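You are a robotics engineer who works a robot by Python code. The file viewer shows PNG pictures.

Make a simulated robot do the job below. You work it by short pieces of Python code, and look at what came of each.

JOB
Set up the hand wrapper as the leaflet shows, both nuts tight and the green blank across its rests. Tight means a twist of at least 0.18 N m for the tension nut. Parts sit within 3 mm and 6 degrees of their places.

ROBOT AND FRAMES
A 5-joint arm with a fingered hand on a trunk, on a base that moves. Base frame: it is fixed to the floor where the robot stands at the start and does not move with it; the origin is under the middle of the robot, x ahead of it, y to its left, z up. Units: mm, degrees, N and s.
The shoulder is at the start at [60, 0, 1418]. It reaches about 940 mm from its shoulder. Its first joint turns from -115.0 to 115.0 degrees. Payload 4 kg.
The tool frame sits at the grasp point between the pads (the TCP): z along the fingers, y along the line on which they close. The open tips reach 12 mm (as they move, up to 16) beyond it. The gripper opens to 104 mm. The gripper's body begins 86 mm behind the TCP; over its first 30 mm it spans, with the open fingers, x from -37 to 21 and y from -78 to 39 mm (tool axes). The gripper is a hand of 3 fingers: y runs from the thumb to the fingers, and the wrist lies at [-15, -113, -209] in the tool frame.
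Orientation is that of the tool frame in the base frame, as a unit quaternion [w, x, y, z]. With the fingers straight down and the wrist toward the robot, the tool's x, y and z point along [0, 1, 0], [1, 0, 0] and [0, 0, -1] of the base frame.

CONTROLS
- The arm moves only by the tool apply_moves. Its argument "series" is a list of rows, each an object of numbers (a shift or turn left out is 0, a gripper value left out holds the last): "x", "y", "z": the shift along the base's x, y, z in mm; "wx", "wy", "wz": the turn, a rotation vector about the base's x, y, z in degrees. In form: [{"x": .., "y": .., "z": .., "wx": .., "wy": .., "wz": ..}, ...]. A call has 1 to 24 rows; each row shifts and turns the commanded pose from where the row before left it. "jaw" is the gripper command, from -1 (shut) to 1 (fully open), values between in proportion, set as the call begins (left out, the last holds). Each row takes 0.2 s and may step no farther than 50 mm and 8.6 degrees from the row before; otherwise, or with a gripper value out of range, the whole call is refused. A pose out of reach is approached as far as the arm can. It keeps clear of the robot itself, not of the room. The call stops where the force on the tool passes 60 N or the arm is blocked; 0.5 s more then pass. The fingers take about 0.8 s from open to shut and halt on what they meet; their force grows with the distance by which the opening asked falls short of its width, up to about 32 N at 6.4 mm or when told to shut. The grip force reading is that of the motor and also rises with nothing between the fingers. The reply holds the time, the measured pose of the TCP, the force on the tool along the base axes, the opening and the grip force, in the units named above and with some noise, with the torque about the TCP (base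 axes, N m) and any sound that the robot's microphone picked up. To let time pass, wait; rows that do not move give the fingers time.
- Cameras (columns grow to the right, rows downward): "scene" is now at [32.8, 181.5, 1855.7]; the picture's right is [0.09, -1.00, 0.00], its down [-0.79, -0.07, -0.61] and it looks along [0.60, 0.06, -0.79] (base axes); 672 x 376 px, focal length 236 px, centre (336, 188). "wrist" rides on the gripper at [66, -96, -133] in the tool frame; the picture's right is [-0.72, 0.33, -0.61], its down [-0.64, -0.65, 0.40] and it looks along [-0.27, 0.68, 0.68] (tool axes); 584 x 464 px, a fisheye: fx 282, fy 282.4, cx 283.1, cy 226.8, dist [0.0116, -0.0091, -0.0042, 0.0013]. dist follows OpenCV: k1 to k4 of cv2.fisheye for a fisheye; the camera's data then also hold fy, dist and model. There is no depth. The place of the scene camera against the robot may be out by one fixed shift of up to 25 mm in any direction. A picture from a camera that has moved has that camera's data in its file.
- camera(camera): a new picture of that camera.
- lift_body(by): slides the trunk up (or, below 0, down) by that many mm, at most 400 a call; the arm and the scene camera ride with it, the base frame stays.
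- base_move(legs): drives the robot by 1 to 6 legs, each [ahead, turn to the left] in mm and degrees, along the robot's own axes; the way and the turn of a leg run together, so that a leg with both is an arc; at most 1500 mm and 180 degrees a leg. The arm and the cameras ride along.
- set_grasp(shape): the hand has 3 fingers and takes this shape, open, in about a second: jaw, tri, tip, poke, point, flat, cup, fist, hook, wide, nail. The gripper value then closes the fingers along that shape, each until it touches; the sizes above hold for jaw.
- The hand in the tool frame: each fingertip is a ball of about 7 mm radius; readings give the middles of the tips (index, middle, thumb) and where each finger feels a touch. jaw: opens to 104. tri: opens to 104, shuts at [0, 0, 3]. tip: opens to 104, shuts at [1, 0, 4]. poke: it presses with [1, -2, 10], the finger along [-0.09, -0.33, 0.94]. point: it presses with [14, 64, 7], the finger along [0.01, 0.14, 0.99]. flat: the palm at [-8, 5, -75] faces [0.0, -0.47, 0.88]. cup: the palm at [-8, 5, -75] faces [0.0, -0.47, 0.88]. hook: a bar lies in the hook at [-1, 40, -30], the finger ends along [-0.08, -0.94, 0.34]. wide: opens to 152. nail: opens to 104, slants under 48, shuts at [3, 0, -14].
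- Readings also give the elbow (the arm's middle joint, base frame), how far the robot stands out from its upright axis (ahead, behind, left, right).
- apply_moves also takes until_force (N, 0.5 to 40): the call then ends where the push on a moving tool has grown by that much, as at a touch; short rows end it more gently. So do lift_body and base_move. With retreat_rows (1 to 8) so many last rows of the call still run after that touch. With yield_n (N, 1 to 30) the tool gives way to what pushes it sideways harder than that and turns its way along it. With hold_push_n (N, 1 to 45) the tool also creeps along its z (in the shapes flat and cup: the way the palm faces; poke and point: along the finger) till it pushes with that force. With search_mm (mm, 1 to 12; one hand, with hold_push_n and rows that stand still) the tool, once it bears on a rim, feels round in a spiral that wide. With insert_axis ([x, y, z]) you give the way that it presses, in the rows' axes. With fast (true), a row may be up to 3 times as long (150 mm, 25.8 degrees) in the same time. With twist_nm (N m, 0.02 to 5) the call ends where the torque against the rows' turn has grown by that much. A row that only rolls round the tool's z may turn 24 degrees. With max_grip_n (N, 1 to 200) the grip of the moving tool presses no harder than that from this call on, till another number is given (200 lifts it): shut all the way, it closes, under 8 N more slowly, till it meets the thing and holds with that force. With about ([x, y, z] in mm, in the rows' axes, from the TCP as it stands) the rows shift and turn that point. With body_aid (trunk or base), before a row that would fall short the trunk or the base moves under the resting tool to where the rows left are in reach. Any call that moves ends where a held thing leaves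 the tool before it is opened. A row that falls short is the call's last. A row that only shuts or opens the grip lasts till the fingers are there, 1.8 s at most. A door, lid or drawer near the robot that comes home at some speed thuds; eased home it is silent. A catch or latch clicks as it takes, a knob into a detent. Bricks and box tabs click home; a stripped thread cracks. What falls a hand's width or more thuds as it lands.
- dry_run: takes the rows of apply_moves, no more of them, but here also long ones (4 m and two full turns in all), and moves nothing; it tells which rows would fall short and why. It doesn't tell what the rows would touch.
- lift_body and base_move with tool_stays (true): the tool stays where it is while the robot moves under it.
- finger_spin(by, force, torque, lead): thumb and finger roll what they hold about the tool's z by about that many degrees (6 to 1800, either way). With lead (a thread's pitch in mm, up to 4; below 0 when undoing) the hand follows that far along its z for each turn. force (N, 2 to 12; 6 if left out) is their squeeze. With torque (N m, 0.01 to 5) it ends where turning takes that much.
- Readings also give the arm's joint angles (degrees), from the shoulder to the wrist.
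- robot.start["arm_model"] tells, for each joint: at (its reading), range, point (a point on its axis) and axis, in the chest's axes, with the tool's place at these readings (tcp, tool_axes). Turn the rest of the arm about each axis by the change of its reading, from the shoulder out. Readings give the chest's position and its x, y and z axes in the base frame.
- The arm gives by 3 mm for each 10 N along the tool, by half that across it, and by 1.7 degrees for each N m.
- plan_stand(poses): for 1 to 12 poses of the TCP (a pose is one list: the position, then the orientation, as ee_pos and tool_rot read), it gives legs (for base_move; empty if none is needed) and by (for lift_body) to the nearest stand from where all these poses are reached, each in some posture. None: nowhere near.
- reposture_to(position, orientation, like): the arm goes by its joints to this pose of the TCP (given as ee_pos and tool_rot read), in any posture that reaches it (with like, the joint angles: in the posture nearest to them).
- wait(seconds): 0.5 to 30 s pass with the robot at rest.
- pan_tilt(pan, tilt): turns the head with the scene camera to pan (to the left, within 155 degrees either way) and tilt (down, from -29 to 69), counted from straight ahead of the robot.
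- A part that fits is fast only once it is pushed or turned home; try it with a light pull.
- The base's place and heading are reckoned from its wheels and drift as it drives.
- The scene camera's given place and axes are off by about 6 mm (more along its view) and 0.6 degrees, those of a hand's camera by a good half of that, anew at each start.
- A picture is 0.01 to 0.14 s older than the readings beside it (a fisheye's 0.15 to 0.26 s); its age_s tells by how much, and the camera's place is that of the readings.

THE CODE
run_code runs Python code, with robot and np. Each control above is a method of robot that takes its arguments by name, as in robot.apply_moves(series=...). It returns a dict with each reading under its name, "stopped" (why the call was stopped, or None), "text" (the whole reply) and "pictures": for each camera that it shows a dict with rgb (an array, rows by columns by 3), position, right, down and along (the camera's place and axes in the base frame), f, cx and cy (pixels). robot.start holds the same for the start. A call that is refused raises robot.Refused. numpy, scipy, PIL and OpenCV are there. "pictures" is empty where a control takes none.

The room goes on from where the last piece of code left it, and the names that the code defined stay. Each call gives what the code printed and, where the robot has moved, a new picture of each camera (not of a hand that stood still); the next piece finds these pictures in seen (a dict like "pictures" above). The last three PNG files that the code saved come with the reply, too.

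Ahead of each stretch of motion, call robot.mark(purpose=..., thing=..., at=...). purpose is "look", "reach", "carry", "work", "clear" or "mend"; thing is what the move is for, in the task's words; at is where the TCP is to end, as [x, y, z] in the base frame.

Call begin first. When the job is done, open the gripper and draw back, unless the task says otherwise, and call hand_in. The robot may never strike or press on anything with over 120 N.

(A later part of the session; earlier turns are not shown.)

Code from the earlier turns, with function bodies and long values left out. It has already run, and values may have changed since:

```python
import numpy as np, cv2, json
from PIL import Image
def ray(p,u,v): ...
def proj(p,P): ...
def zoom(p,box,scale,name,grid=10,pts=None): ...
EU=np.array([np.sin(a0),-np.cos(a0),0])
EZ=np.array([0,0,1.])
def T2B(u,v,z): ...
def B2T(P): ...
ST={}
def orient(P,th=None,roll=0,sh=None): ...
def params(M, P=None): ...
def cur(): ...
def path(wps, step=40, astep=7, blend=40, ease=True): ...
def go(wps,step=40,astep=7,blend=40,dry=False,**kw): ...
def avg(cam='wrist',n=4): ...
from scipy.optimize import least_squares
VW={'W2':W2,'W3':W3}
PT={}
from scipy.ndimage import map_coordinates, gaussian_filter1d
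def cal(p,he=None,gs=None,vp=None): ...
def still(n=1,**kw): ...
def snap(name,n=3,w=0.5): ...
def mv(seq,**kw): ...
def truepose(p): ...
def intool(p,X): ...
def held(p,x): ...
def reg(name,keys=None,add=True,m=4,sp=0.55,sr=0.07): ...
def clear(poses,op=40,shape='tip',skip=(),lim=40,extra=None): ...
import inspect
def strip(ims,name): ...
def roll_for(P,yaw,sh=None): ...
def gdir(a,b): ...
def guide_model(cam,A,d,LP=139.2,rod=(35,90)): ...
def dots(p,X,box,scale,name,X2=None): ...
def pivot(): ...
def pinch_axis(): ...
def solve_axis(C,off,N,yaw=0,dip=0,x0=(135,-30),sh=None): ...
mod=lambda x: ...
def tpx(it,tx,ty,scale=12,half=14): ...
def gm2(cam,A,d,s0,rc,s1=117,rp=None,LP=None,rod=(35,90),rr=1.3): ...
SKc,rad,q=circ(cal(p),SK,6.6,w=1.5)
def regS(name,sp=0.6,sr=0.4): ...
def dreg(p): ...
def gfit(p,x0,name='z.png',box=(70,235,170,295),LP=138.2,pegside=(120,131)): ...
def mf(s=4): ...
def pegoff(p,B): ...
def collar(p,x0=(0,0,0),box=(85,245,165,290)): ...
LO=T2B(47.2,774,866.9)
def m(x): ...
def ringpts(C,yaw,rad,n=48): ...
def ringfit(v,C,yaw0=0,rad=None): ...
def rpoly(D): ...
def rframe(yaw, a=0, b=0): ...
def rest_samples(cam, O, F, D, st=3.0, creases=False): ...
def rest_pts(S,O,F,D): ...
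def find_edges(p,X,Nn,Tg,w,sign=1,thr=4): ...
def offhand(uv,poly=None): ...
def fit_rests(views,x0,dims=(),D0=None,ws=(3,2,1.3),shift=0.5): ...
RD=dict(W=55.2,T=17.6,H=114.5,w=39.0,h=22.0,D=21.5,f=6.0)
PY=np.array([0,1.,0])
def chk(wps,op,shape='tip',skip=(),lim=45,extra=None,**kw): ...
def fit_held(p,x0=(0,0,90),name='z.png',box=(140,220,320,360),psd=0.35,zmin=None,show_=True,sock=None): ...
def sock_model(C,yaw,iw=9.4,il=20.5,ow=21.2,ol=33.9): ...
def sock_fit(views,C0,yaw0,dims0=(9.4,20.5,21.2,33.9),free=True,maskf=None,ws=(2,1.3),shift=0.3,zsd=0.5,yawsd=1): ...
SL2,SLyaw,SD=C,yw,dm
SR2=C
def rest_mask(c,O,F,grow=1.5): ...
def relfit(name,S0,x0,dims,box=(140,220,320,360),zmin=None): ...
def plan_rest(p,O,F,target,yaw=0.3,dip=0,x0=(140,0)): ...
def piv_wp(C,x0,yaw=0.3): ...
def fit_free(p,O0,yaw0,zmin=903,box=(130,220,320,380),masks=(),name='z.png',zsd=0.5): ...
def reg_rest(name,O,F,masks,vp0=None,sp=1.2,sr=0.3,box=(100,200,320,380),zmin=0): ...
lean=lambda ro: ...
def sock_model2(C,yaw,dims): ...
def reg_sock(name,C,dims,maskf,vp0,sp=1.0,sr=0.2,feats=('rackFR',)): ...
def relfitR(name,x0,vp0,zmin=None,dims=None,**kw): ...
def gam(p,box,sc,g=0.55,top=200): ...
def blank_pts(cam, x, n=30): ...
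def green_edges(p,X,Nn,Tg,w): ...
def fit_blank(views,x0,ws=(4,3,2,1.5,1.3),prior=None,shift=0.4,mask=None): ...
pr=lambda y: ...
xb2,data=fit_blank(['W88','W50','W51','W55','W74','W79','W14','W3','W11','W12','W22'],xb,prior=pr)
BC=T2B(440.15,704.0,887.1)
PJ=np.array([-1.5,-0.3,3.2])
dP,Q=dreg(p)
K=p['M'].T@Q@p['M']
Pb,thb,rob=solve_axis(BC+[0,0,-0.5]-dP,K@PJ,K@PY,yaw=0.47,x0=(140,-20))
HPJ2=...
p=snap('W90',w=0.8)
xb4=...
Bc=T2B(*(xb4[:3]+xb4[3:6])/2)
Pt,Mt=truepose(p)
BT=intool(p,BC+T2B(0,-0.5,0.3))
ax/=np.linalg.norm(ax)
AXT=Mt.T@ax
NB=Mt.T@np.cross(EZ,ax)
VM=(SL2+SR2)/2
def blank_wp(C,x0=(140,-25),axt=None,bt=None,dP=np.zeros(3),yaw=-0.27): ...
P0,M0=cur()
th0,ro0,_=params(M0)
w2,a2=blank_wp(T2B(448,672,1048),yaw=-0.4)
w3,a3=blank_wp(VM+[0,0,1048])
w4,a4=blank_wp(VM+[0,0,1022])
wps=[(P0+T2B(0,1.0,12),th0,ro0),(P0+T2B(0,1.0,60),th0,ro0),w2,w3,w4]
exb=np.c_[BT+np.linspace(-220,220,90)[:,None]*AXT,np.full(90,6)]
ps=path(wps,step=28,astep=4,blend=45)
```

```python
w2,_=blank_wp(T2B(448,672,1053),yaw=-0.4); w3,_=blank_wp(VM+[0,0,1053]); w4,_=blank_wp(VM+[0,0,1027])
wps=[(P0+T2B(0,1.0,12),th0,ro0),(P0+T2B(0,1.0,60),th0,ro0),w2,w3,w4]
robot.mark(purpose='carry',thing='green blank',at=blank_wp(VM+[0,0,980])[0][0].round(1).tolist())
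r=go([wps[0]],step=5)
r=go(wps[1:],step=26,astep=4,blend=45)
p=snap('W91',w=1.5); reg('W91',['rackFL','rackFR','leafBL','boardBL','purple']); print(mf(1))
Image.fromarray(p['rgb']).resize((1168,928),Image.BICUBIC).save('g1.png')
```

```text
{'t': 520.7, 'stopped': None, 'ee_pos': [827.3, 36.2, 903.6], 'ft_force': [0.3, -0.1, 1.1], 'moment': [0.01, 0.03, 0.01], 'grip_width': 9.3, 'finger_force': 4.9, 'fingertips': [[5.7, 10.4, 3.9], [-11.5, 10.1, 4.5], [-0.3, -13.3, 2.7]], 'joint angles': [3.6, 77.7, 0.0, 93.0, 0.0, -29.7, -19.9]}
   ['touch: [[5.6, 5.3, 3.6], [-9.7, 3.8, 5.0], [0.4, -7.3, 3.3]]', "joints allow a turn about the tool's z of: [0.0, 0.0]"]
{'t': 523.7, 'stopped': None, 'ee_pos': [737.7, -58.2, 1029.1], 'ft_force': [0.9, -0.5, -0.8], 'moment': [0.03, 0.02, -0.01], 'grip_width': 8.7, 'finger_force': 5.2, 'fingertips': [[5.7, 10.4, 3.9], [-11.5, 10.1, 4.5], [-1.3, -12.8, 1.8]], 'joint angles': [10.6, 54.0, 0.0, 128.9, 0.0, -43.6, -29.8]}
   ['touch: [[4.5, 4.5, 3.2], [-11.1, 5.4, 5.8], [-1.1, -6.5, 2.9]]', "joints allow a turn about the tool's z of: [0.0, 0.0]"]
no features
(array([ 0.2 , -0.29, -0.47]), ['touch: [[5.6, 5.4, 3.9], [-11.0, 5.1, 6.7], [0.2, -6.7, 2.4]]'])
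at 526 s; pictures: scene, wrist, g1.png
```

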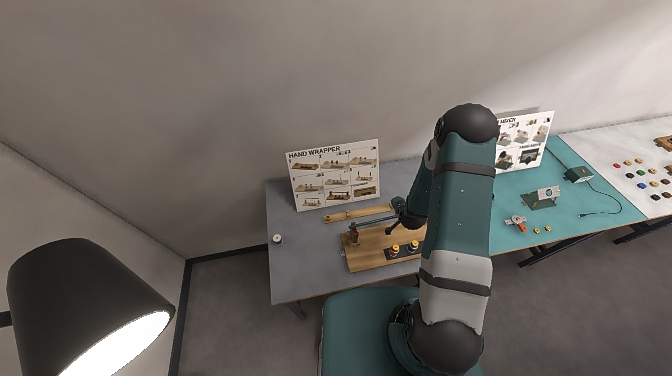

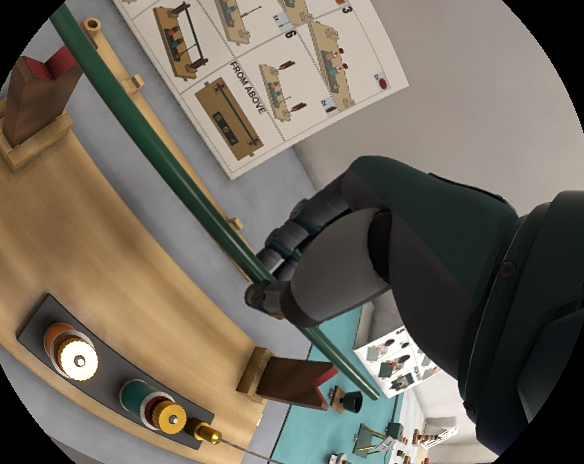

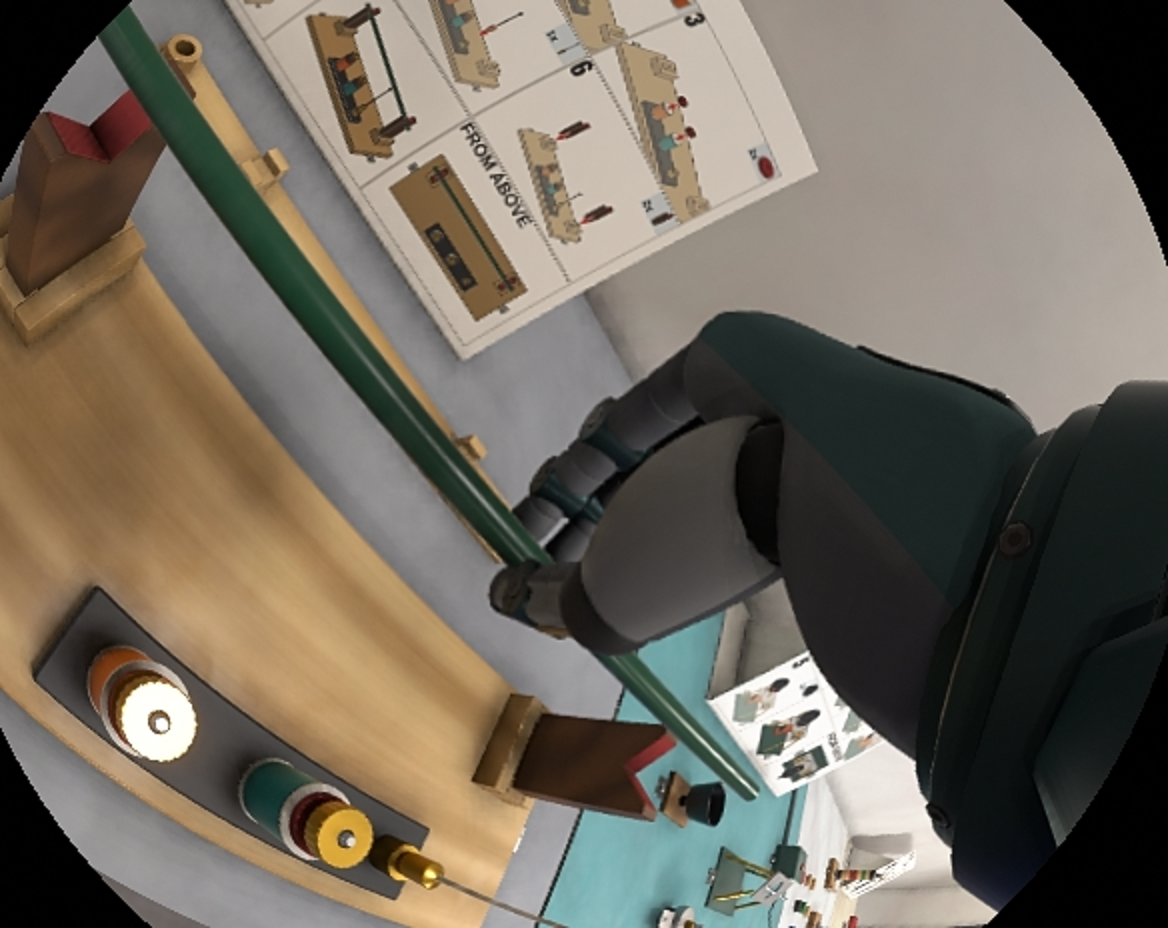

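```python
OLr=T2B(274.5,575.3,879.0); ORr=T2B(654.9,573.5,879.0); FRr=rframe(89.7)
def greenish(p,E,n):
    im=np.asarray(p['rgb'],float); ok=np.ones(len(E),bool)
    for s in(-2,2):
        q=E+n*s; col=np.stack([map_coordinates(im[...,c],[q[:,1],q[:,0]],order=1,mode='nearest') for c in range(3)],-1); ok&=~((col[:,1]-col[:,0]>12)&(col[:,1]<100))
    return ok
def reg_rests(name,vp0=None,sp=1.0,sr=0.2,masks=(HPJ2,),feats={}):
    p=VW[name]; vp0=np.zeros(6) if vp0 is None else np.array(vp0); vp=vp0.copy()
    for w in (3.5,2.5,1.5,1.3):
        c=cal(p,vp=vp); parts=[rest_pts(rest_samples(c['position'],O,FRr,RD,st=2.5),O,FRr,RD) for O in(OLr,ORr)]; X,Nn,Tg=[np.vstack(a) for a in zip(*parts)]
        E,n,wt=find_edges(c,X,Nn,Tg,w,sign=1,thr=5); wt*=(X[:,2]>904)*greenish(c,E,n)
        for m_ in masks: wt*=offhand(E,m_)
        f=lambda y:np.r_[((proj(cal(p,vp=y),X)-E)*n).sum(1)*wt/0.6,(y[:3]-vp0[:3])/sp,(y[3:]-vp0[3:])/sr,np.ravel([(proj(cal(p,vp=y),PT[k])-uv)/0.3 for k,uv in feats.items()])]
        so=least_squares(f,vp,loss='soft_l1',f_scale=1.5); vp=so.x
    p['vp']=vp; print(name,B2T(vp[:3]).round(2),B2T(vp[3:]).round(2),int((wt>0).sum()),(np.median(np.abs(so.fun[:len(wt)][wt>0]))*0.6).round(2),{k:(proj(cal(p),PT[k])-uv).round(1).tolist() for k,uv in feats.items()}); return X[wt>0]
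def held_blank(name,endpx=None,x0=None,csd=0.6):
    p=VW[name]; c=cal(p); C0=held(p,BT); cam=c['position']
    if x0 is None:
        d0=ray(c,*endpx); b=(cam-C0)@d0; s=-b+np.sqrt(b*b-((cam-C0)@(cam-C0)-219**2)); E_=cam+s*d0; x0=np.r_[B2T(2*C0-E_),B2T(E_),5.62,5.62]
    x,data=fit_blank([name],x0,prior=lambda y:np.r_[(y[6:8]-5.62)/0.03,(np.linalg.norm(y[3:6]-y[:3])-437.7)/0.1,((y[:3]+y[3:6])/2-B2T(C0))/csd],shift=0.01,mask=HPJ2)
    A,B=x[:3],x[3:6]; at=lambda u:A+(B-A)*(u-A[0])/(B[0]-A[0]); d=(B-A)/np.linalg.norm(B-A)
    print('centre',((A+B)/2).round(2),'vs hand',((A+B)/2-B2T(C0)).round(2),'yaw',np.degrees(np.arctan2(d[1],d[0])).round(2),'tilt',np.degrees(np.arcsin(d[2])).round(2),'at L',at(274.5).round(1),'at R',at(654.9).round(1))
    return x,blank_pts(cam,x)[0]
Xr=reg_rests('W91',feats={'sp1t':(80.2,359.8),'sp2t':(174.4,419.8)})
xh,Xb=held_blank('W91',(376.5,397))
strip([dots(cal(p),Xr,(0,0,130,170),5,None,Xb),dots(cal(p),Xr,(230,300,400,430),5,None,Xb)],'g1.png')
```

```text
W91 [ 0.54 -0.19  0.17] [0.17 0.02 0.19] 85 0.13 {'sp1t': [-1.0, 1.1], 'sp2t': [-0.4, 0.3]}
[ 247.16  571.07 1017.04  684.33  575.29 1038.11    5.64    5.63] len 437.7 [('W91', 46, 0, 5)] [-0.  0.]
centre [ 465.75  573.18 1027.57] vs hand [ 0.05 -2.27  1.16] yaw 0.55 tilt 2.76 at L [ 274.5  571.3 1018.4] at R [ 654.9  575.  1036.7]
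at 526 s; pictures: g1.png
```

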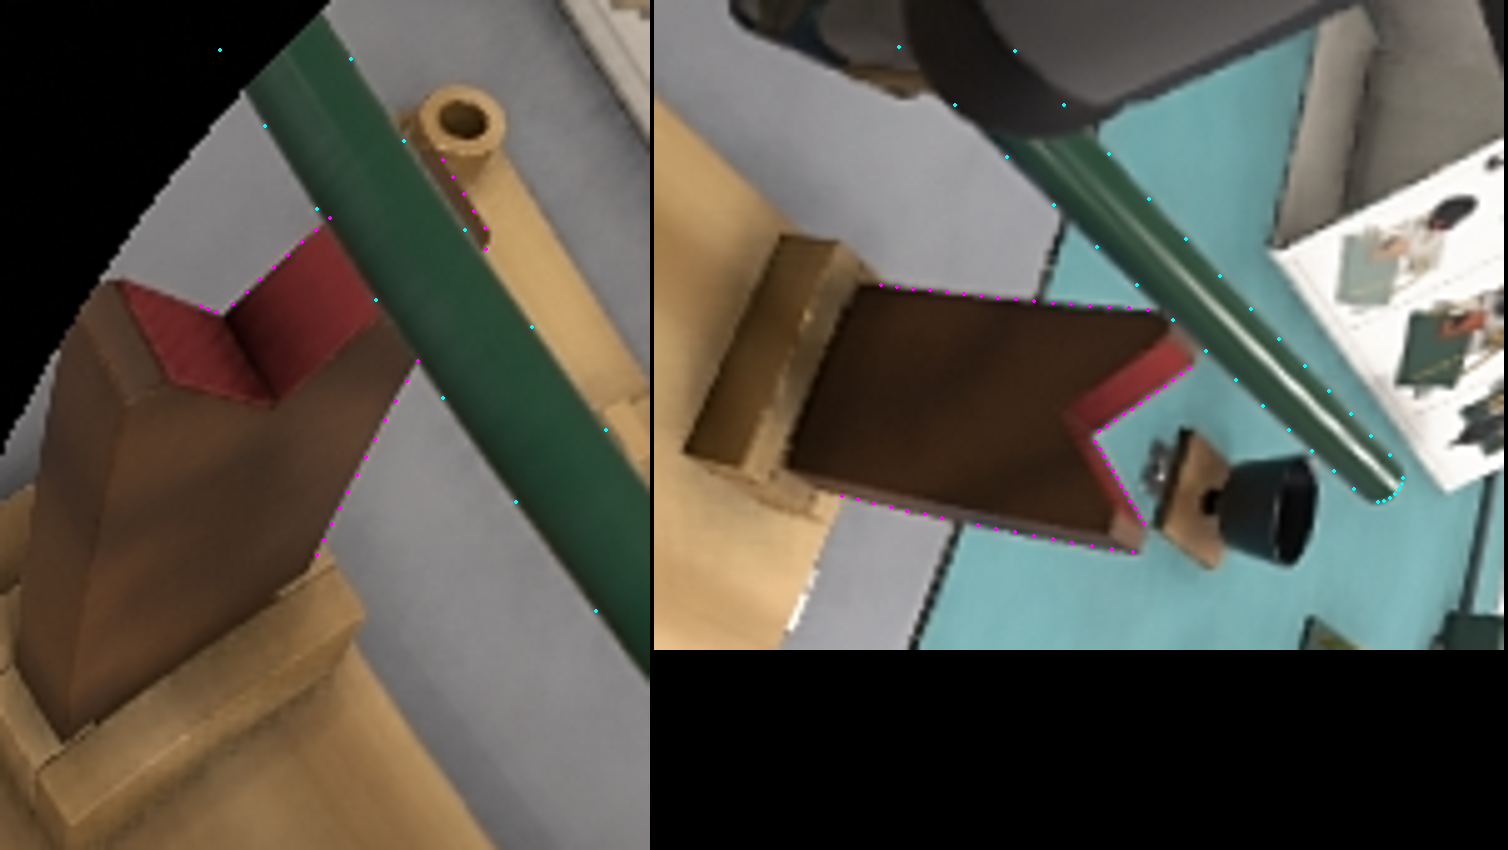

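```python
def held_blank(name,endpx=None,x0=None,csd=0.25):
    p=VW[name]; c=cal(p); C0=held(p,BT); cam=c['position']
    if x0 is None:
        d0=ray(c,*endpx); b=(cam-C0)@d0; s=-b+np.sqrt(b*b-((cam-C0)@(cam-C0)-219**2)); E_=cam+s*d0; x0=np.r_[B2T(2*C0-E_),B2T(E_),5.62,5.62]
    x,data=fit_blank([name],x0,prior=lambda y:np.r_[(y[6:8]-5.62)/0.2,(np.linalg.norm(y[3:6]-y[:3])-437.7)/0.1,((y[:3]+y[3:6])/2-B2T(C0))/[1.0,csd,csd]],shift=0.01,mask=HPJ2)
    A,B=x[:3],x[3:6]; at=lambda u:A+(B-A)*(u-A[0])/(B[0]-A[0]); d=(B-A)/np.linalg.norm(B-A)
    print('centre',((A+B)/2).round(2),'vs hand',((A+B)/2-B2T(C0)).round(2),'yaw',np.degrees(np.arctan2(d[1],d[0])).round(2),'tilt',np.degrees(np.arcsin(d[2])).round(2),'at L',at(274.5).round(1),'at R',at(654.9).round(1))
    return x,blank_pts(cam,x)[0]
xh,Xb=held_blank('W91',(376.5,397))
Pt,Mt=truepose(p); dP,Q=dreg(p); K=p['M'].T@Q@p['M']
ax=T2B(*(xh[3:6]-xh[:3])); ax/=np.linalg.norm(ax); axt=K@(Mt.T@ax); bt=K@intool(p,T2B(*(xh[:3]+xh[3:6])/2))
w5,a5=blank_wp(VM+[0,0,993],axt=axt,bt=bt,dP=dP); print(B2T(w5[0]-p['P']).round(2),w5[1:],a5)
r=go([(cur()[0]+w5[0]-p['P'],w5[1],w5[2])],step=9,until_force=2)
vp0=p['vp'].copy(); p=snap('W92',w=1.5); Xr=reg_rests('W92',vp0,sp=0.7,sr=0.12)
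x0=np.r_[B2T(held(p,BT)-219*T2B(*a5)),B2T(held(p,BT)+219*T2B(*a5)),5.62,5.62]
xh,Xb=held_blank('W92',x0=x0); print(mf(1))
strip([dots(cal(p),Xr,(0,0,130,170),5,None,Xb),dots(cal(p),Xr,(260,300,430,430),5,None,Xb)],'g1.png')
```

```text
[ 247.39  575.31 1011.68  684.29  575.25 1038.13    5.91    5.64] len 437.7 [('W91', 47, 0, 5)] [-0.  0.]
centre [ 465.84  575.28 1024.9 ] vs hand [ 0.14 -0.17 -1.51] yaw -0.01 tilt 3.47 at L [ 274.5  575.3 1013.3] at R [ 654.9  575.3 1036.4]
[ -1.14  -0.89 -31.9 ] (np.float64(139.1263792204819), np.float64(-29.440731020302906)) [ 0.99822935 -0.00470408  0.05929619]
{'t': 527.9, 'stopped': None, 'ee_pos': [735.9, -56.2, 996.7], 'ft_force': [-0.1, 0.0, -1.0], 'moment': [0.01, -0.03, 0.03], 'grip_width': 7.4, 'finger_force': 4.5, 'fingertips': [[5.7, 10.4, 3.9], [-11.1, 9.9, 3.6], [-0.5, -12.9, 2.9]], 'joint angles': [10.5, 60.1, 0.0, 125.7, 0.0, -47.0, -29.7]}
   ['touch: [[5.7, 4.6, 4.2], [-9.7, 5.0, 6.0], [0.3, -7.1, 2.7]]', "joints allow a turn about the tool's z of: [0.0, 0.0]"]
W92 [ 1.54  0.34 -0.06] [ 0.19 -0.07  0.2 ] 73 0.14 {}
[ 246.72  577.71  983.56  683.82  570.56 1005.5     5.86    5.43] len 437.7 [('W92', 46, 0, 6)] [-0.  0.]
centre [465.27 574.14 994.53] vs hand [ 0.15 -1.05 -0.08] yaw -0.94 tilt 2.87 at L [274.5 577.3 985. ] at R [ 654.9  571.  1004.1]
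(array([ 0.14,  0.12, -0.18]), ['touch: [[6.0, 5.0, 4.3], [-10.3, 5.0, 6.1], [-0.1, -7.1, 3.6]]'])
at 530 s; pictures: scene, wrist, g1.png
```

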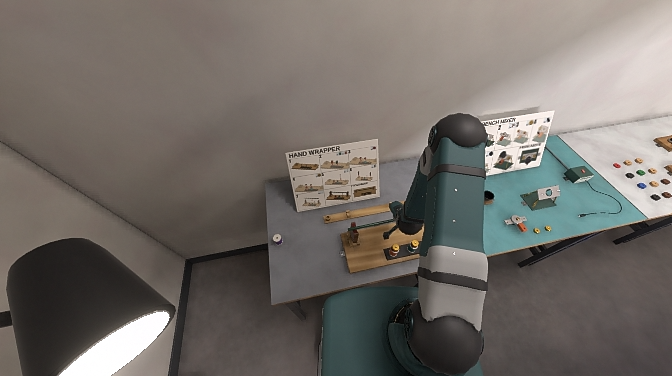

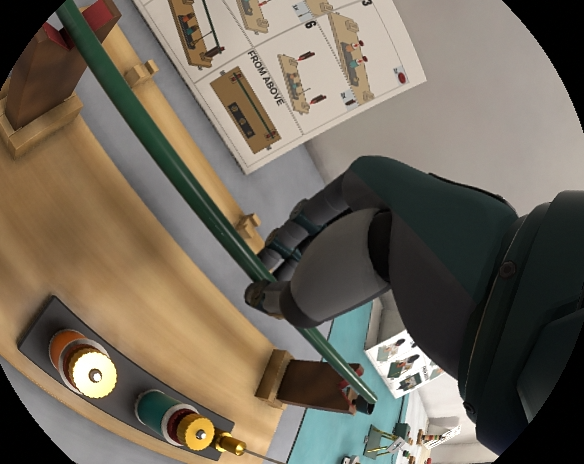

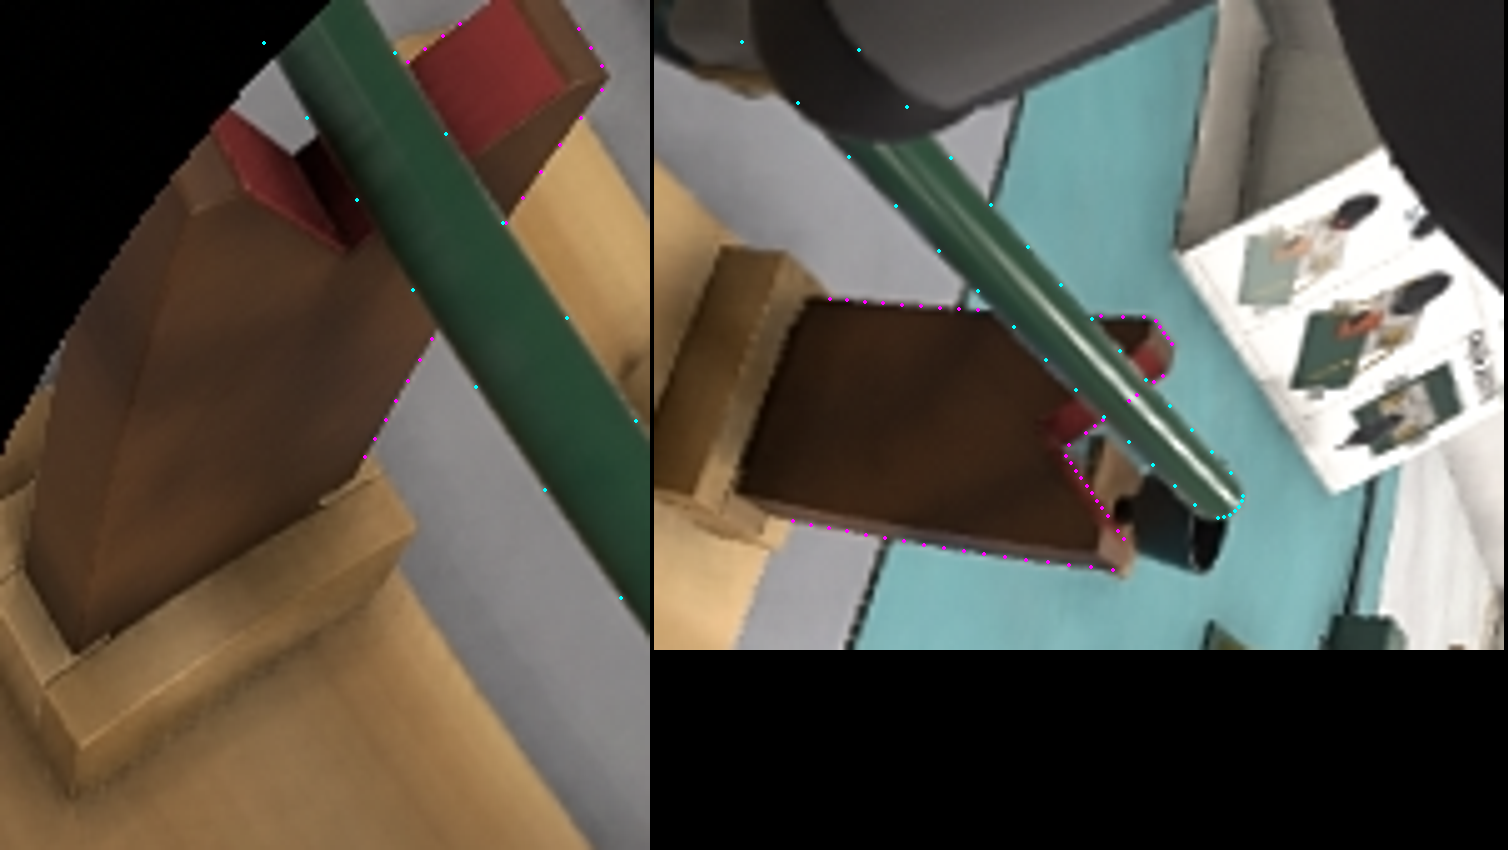

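```python
th0,ro0,_=params(cur()[1]); P0=cur()[0]
r=go([(P0+T2B(0.3,0,-17.5),th0,ro0-0.3)],step=2.2,until_force=1.8)
vp0=p['vp'].copy(); p=snap('W93',w=1); Xr=reg_rests('W93',vp0,sp=0.7,sr=0.12)
x0=np.r_[B2T(held(p,BT)-219*EU)+[0,1,0],B2T(held(p,BT)+219*EU)-[0,1,0],5.62,5.62]
xh,Xb=held_blank('W93',x0=x0); print(mf(1))
strip([dots(cal(p),Xr,(0,0,130,170),5,None,Xb),dots(cal(p),Xr,(260,300,430,430),5,None,Xb)],'g1.png')
```

```text
{'t': 532.6, 'stopped': "stopped in row 8: the force on the tool changed by as much as was asked; the commanded pose now lies on the row's line, as far along as the tool got", 'ee_pos': [735.8, -56.5, 983.3], 'ft_force': [0.4, -0.1, 1.2], 'moment': [0.0, -0.02, -0.04], 'grip_width': 7.7, 'finger_force': 4.9, 'fingertips': [[5.7, 10.4, 3.9], [-11.1, 9.9, 3.6], [-0.5, -12.9, 2.9]], 'joint angles': [10.4, 62.5, 0.0, 124.3, 0.0, -48.0, -29.6]}
   ['touch: [[5.6, 5.3, 3.3], [-10.6, 5.2, 5.9], [0.0, -7.5, 3.7]]', "joints allow a turn about the tool's z of: [0.0, 0.0]", "stopped in row 8: the force on the tool changed by as much as was asked; the commanded pose now lies on the row's line, as far along as the tool got"]
W93 [ 1.13 -0.07  0.09] [ 0.09 -0.07  0.28] 66 0.11 {}
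[245.75 573.26 981.78 683.45 574.25 980.53   5.9    5.32] len 437.7 [('W93', 42, 0, 5)] [-0.  0.]
centre [464.6  573.76 981.15] vs hand [ 0.12 -0.9  -0.09] yaw 0.13 tilt -0.16 at L [274.5 573.3 981.7] at R [654.9 574.2 980.6]
(array([ 0.12, -0.04,  0.97]), ['touch: [[5.7, 5.0, 3.6], [-9.8, 5.4, 5.4], [0.1, -7.2, 2.2]]'])
at 535 s; pictures: scene, wrist, g1.png
```

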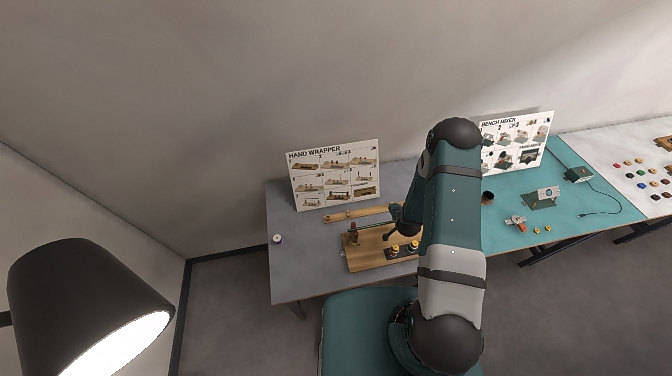

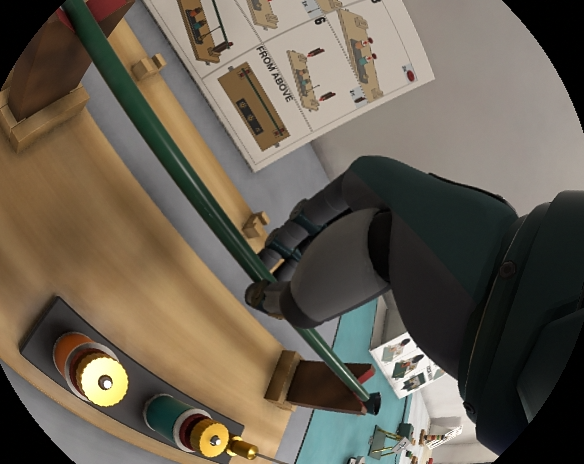

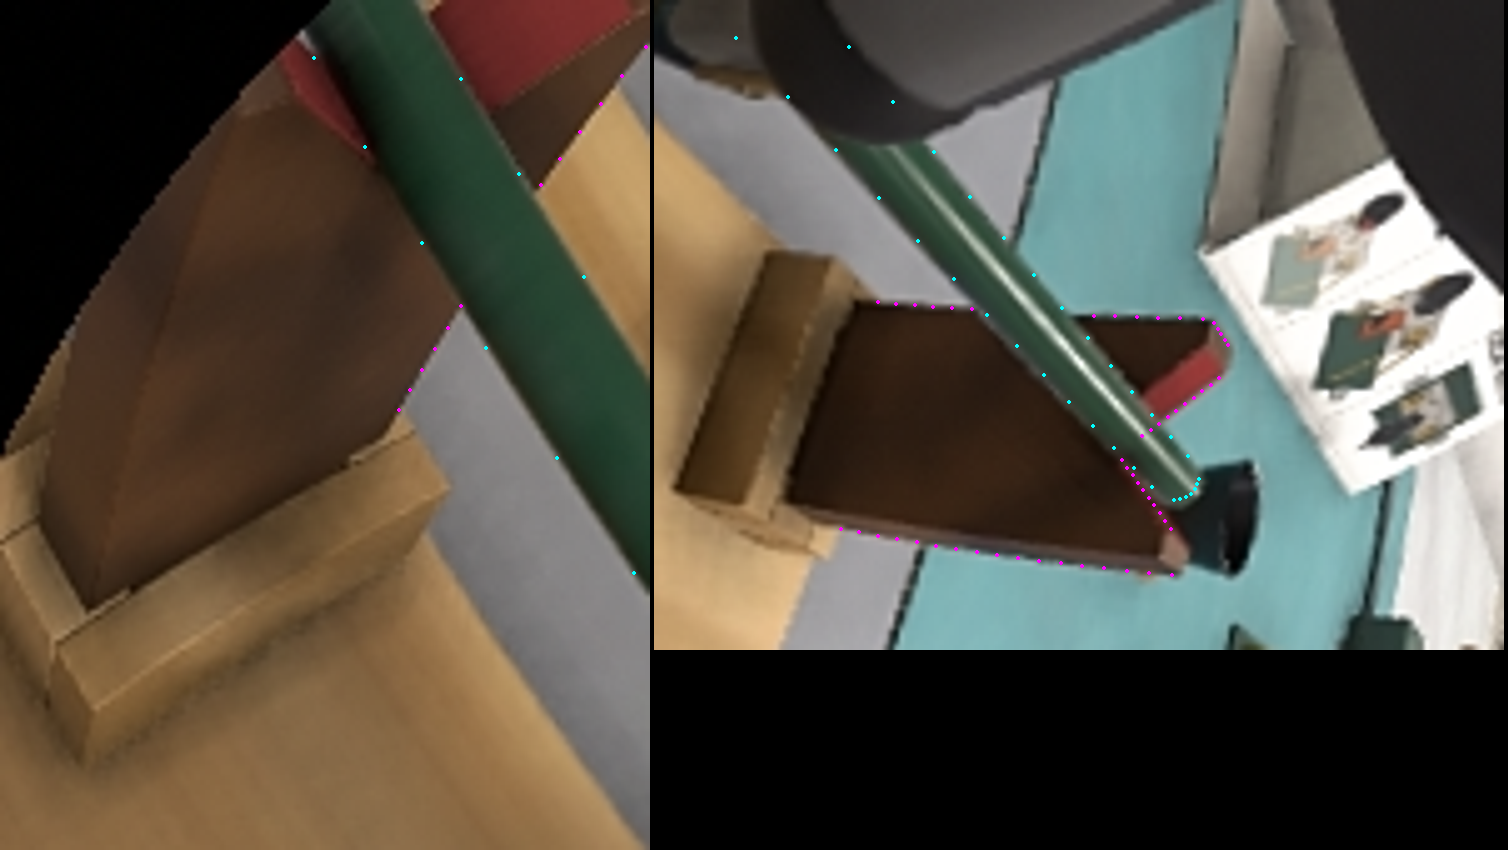

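```python
th0,ro0,_=params(cur()[1]); P0=cur()[0]
robot.mark(purpose='clear',thing='green blank',at=(P0+[0,0,95]).round(1).tolist())
r=still(1,jaw=-0.1)
r=go([(cur()[0]+[0,0,95],th0,ro0)],step=22)
vp0=p['vp'].copy(); p=snap('W94',w=1.5)
Image.fromarray(p['rgb']).resize((1168,928),Image.BICUBIC).save('g1.png')
```

```text
{'t': 535.9, 'stopped': None, 'ee_pos': [735.9, -56.6, 983.0], 'ft_force': [-0.4, 0.1, 0.5], 'moment': [-0.03, -0.01, 0.01], 'grip_width': 44.4, 'finger_force': 0.0, 'fingertips': [[5.6, 30.9, 3.7], [-10.8, 30.1, 3.5], [-0.8, -32.5, 2.8]], 'joint angles': [10.4, 62.6, 0.0, 124.3, 0.0, -48.0, -29.6]}
   ['mean force: [-0.13, -0.18, 0.83]', "joints allow a turn about the tool's z of: [0.0, 0.0]"]
{'t': 537.6, 'stopped': None, 'ee_pos': [736.3, -54.2, 1078.5], 'ft_force': [-1.1, 0.2, 0.0], 'moment': [-0.01, 0.01, 0.01], 'grip_width': 44.4, 'finger_force': 0.1, 'fingertips': [[5.6, 30.9, 3.7], [-10.8, 30.1, 3.5], [-0.8, -32.5, 2.8]], 'joint angles': [10.3, 44.6, 0.0, 133.4, 0.0, -39.2, -29.5]}
   ["joints allow a turn about the tool's z of: [0.0, 0.0]"]
at 539 s; pictures: scene, wrist, g1.png
```

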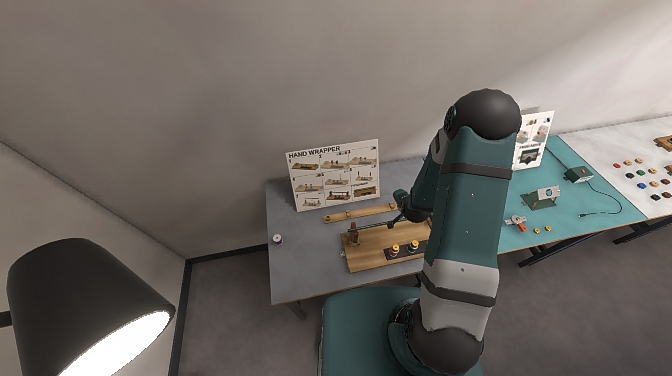

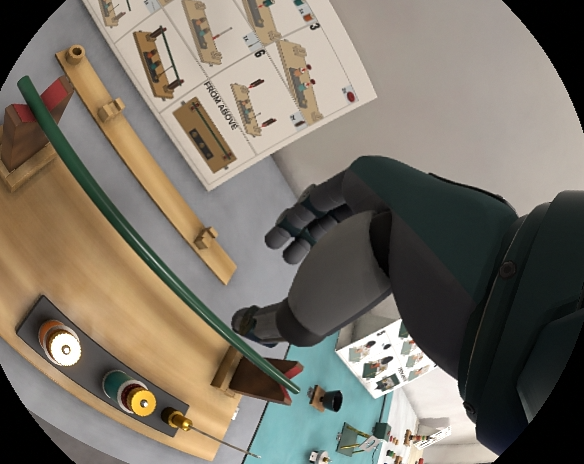

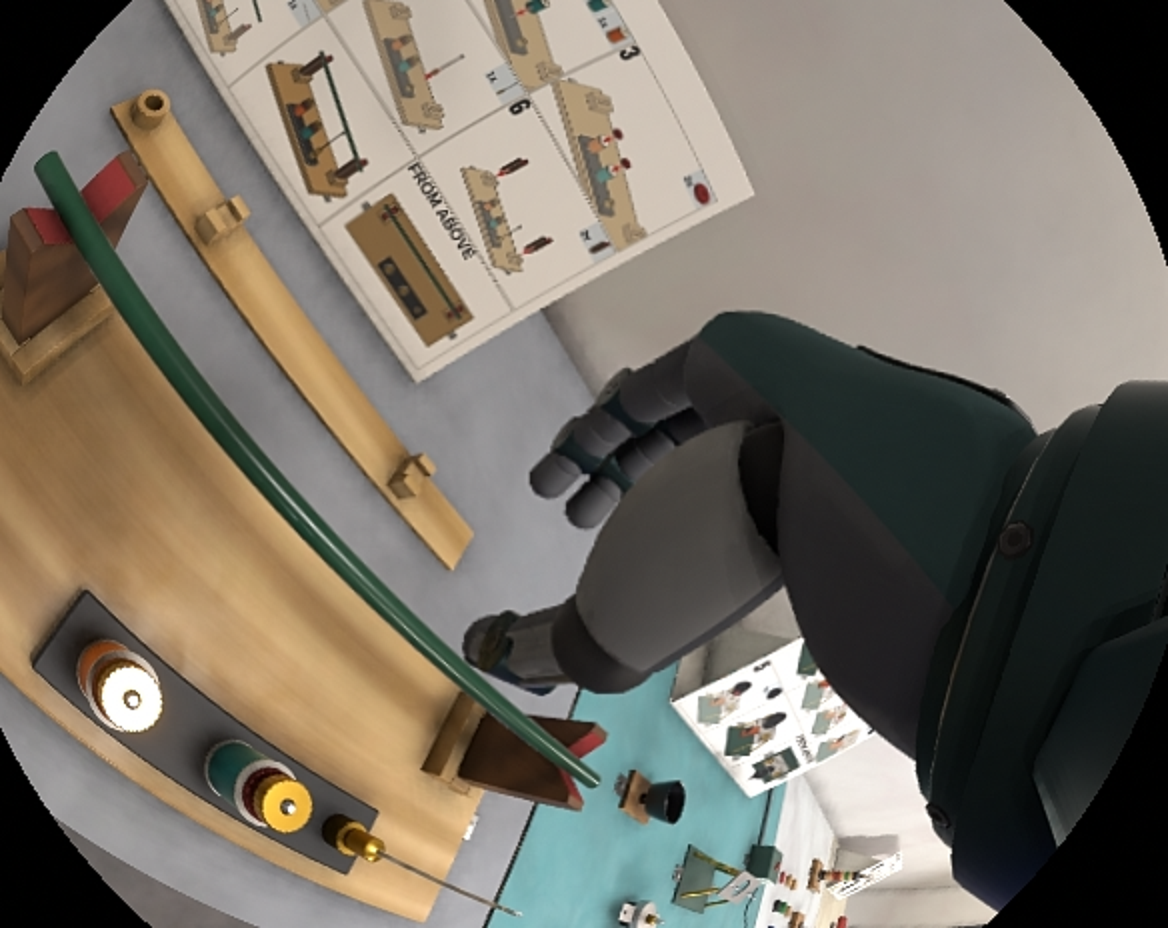

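```python
HPJ3=np.array([(228,318),(240,303),(262,290),(262,235),(300,200),(352,152),(420,160),(520,200),(584,180),(584,464),(460,464),(455,380),(390,300),(330,348),(270,349),(240,340)],np.float32).reshape(-1,1,2)
c0=cal(p,vp=vp0)
Xr=reg_rests('W94',vp0,sp=1.0,sr=0.15,masks=(HPJ3,),feats={'sp1t':(66.2,349.7),'sp2t':(144.6,403.2)})
x0=np.r_[245.6,575.4,980.5,683.6,573.4,980.5,5.62,5.62]
xf_,data=fit_blank(['W94'],x0,prior=lambda y:np.r_[(y[6:8]-5.62)/0.1,(y[2]-y[5])/0.1,(y[1]-575.4)/0.5,(y[4]-573.4)/0.5],shift=0.01,mask=HPJ3)
print('overhang L',round(274.5-xf_[0],1),'R',round(xf_[3]-654.9,1),'centre',round((xf_[0]+xf_[3])/2-464.7,2))
c=cal(p); Xb=blank_pts(c['position'],xf_)[0]
strip([dots(c,Xr,(0,60,100,195),6,None,Xb),dots(c,np.vstack([Xr,SKc+[0,0,121.5],SKc+[0,0,24],SKc+[0,0,70]]),(150,330,320,464),6,None,Xb)],'g1.png')
for O in (OLr,ORr): fit_free(p,O,89.7,zmin=904,masks=(HPJ3,),name=None)
print({k:(proj(c,PT[k])).round(1).tolist() for k in('rackFL','rackFR')})
zoom(c,(40,30,260,300),4,'z.png',pts=[PT['rackFL'],PT['rackFR'],LO])
```

```text
W94 [1.23 0.28 0.13] [ 0.11 -0.02  0.22] 82 0.13 {'sp1t': [-0.6, 0.1], 'sp2t': [-0.1, 0.8]}
[263.09 575.34 980.23 685.91 573.42 980.23   5.76   5.56] len 422.82 [('W94', 66, 1, 7)] [-0. -0.]
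overhang L 11.4 R 31.0 centre 9.8
shift [0.36 0.54 0.56] tilts [0.15 0.78] yaw 93.99 42
shift [-0.25 -0.18  0.26] tilts [-0.14 -0.07] yaw 90.25 62
{'rackFL': [55.1, 53.7], 'rackFR': [225.7, 284.6]}
at 539 s; pictures: g1.png, z.png
```

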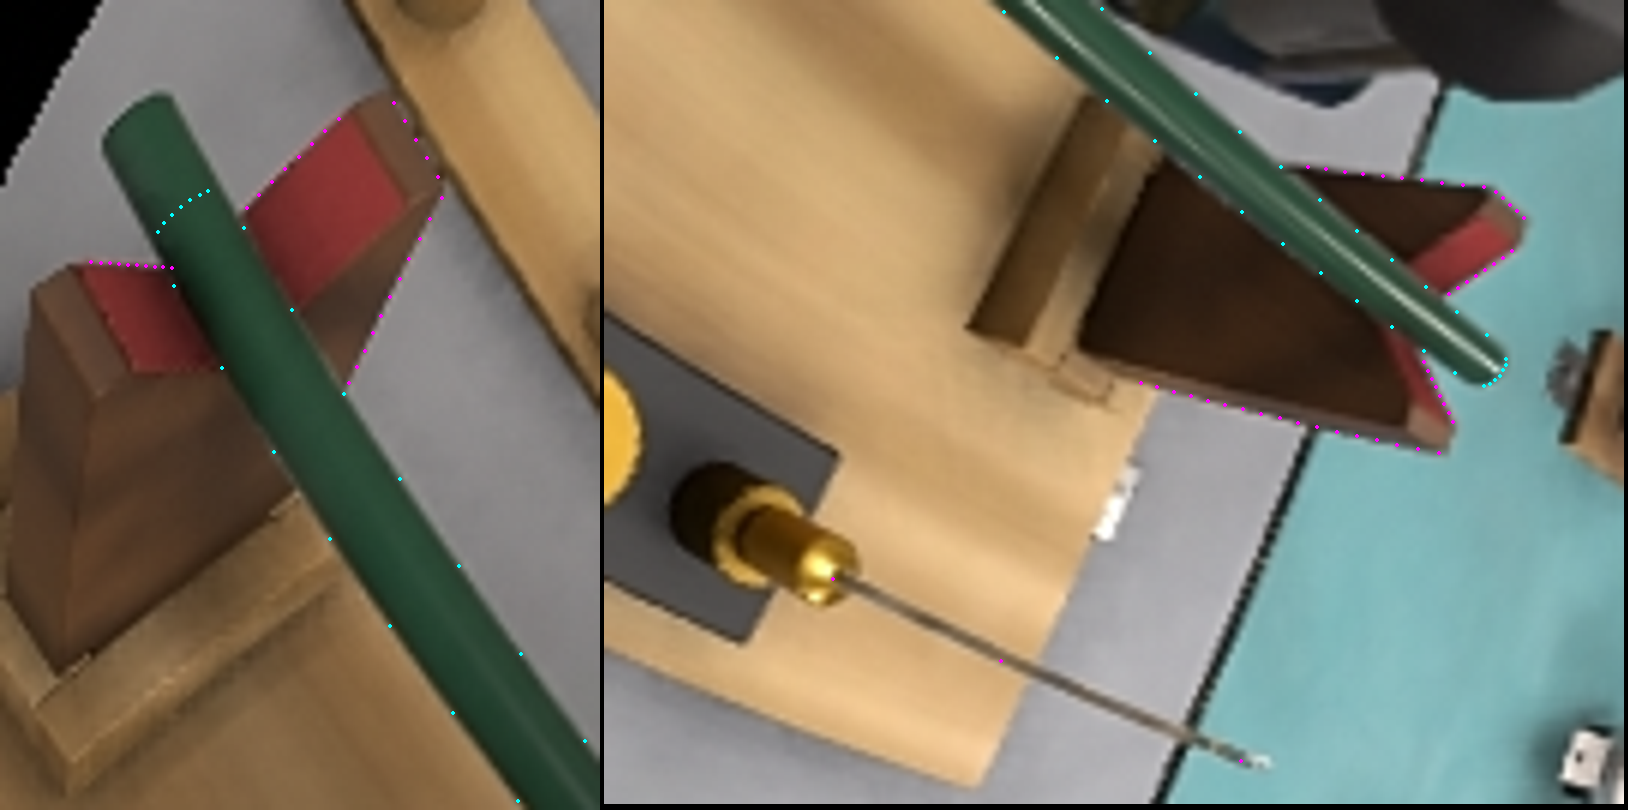

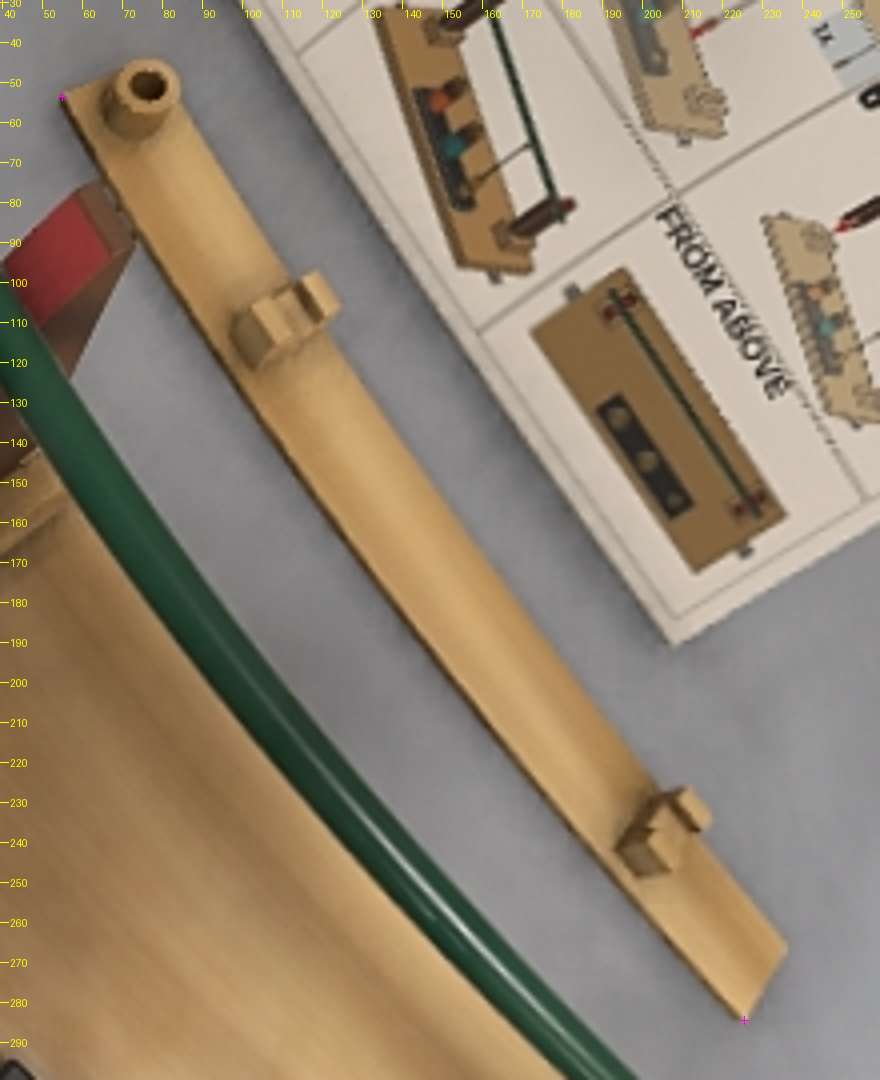

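```python
exec(inspect.getsource(find_edges).replace('<296','<312'))
Xr=reg_rests('W94',vp0,sp=1.0,sr=0.15,masks=(HPJ3,),feats={'sp1t':(66.2,349.7),'sp2t':(144.6,403.2)})
xf_,data=fit_blank(['W94'],x0,prior=lambda y:np.r_[(y[6:8]-5.62)/0.1,(y[2]-y[5])/0.1,(y[1]-575.4)/0.5,(y[4]-573.4)/0.5],shift=0.01,mask=HPJ3)
print('overhang L',round(274.5-xf_[0],1),'R',round(xf_[3]-654.9,1),'centre off',round((xf_[0]+xf_[3])/2-464.7,2))
c=cal(p); Xb=blank_pts(c['position'],xf_)[0]
for O in (OLr,ORr): fit_free(p,O,89.7,zmin=904,masks=(HPJ3,),name=None)
strip([dots(c,Xr,(0,60,100,195),6,None,Xb),dots(c,Xr,(200,330,320,420),7,None,Xb)],'g1.png')
strip([gam(p,(10,290,200,440),6,g=0.8,top=255),gam(p,(240,440,280,464),14,g=1,top=255)],'g2.png')
sc=avg('scene',4); Image.fromarray(sc['rgb']).crop((250,130,470,310)).resize((1320,1080),Image.BICUBIC).save('sc.png')
```

```text
W94 [1.25 0.31 0.18] [ 0.1  -0.02  0.21] 87 0.15 {'sp1t': [-0.7, 0.1], 'sp2t': [-0.2, 0.8]}
[245.54 575.43 980.38 685.64 573.32 980.37   5.74   5.57] len 440.11 [('W94', 74, 7, 7)] [ 0. -0.]
overhang L 29.0 R 30.7 centre off 0.89
shift [-0.06  0.08  0.13] tilts [ 0.06 -0.05] yaw 90.09 45
shift [-0.25 -0.18  0.26] tilts [-0.14 -0.07] yaw 90.23 62
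at 539 s; pictures: g1.png, g2.png, sc.png
```

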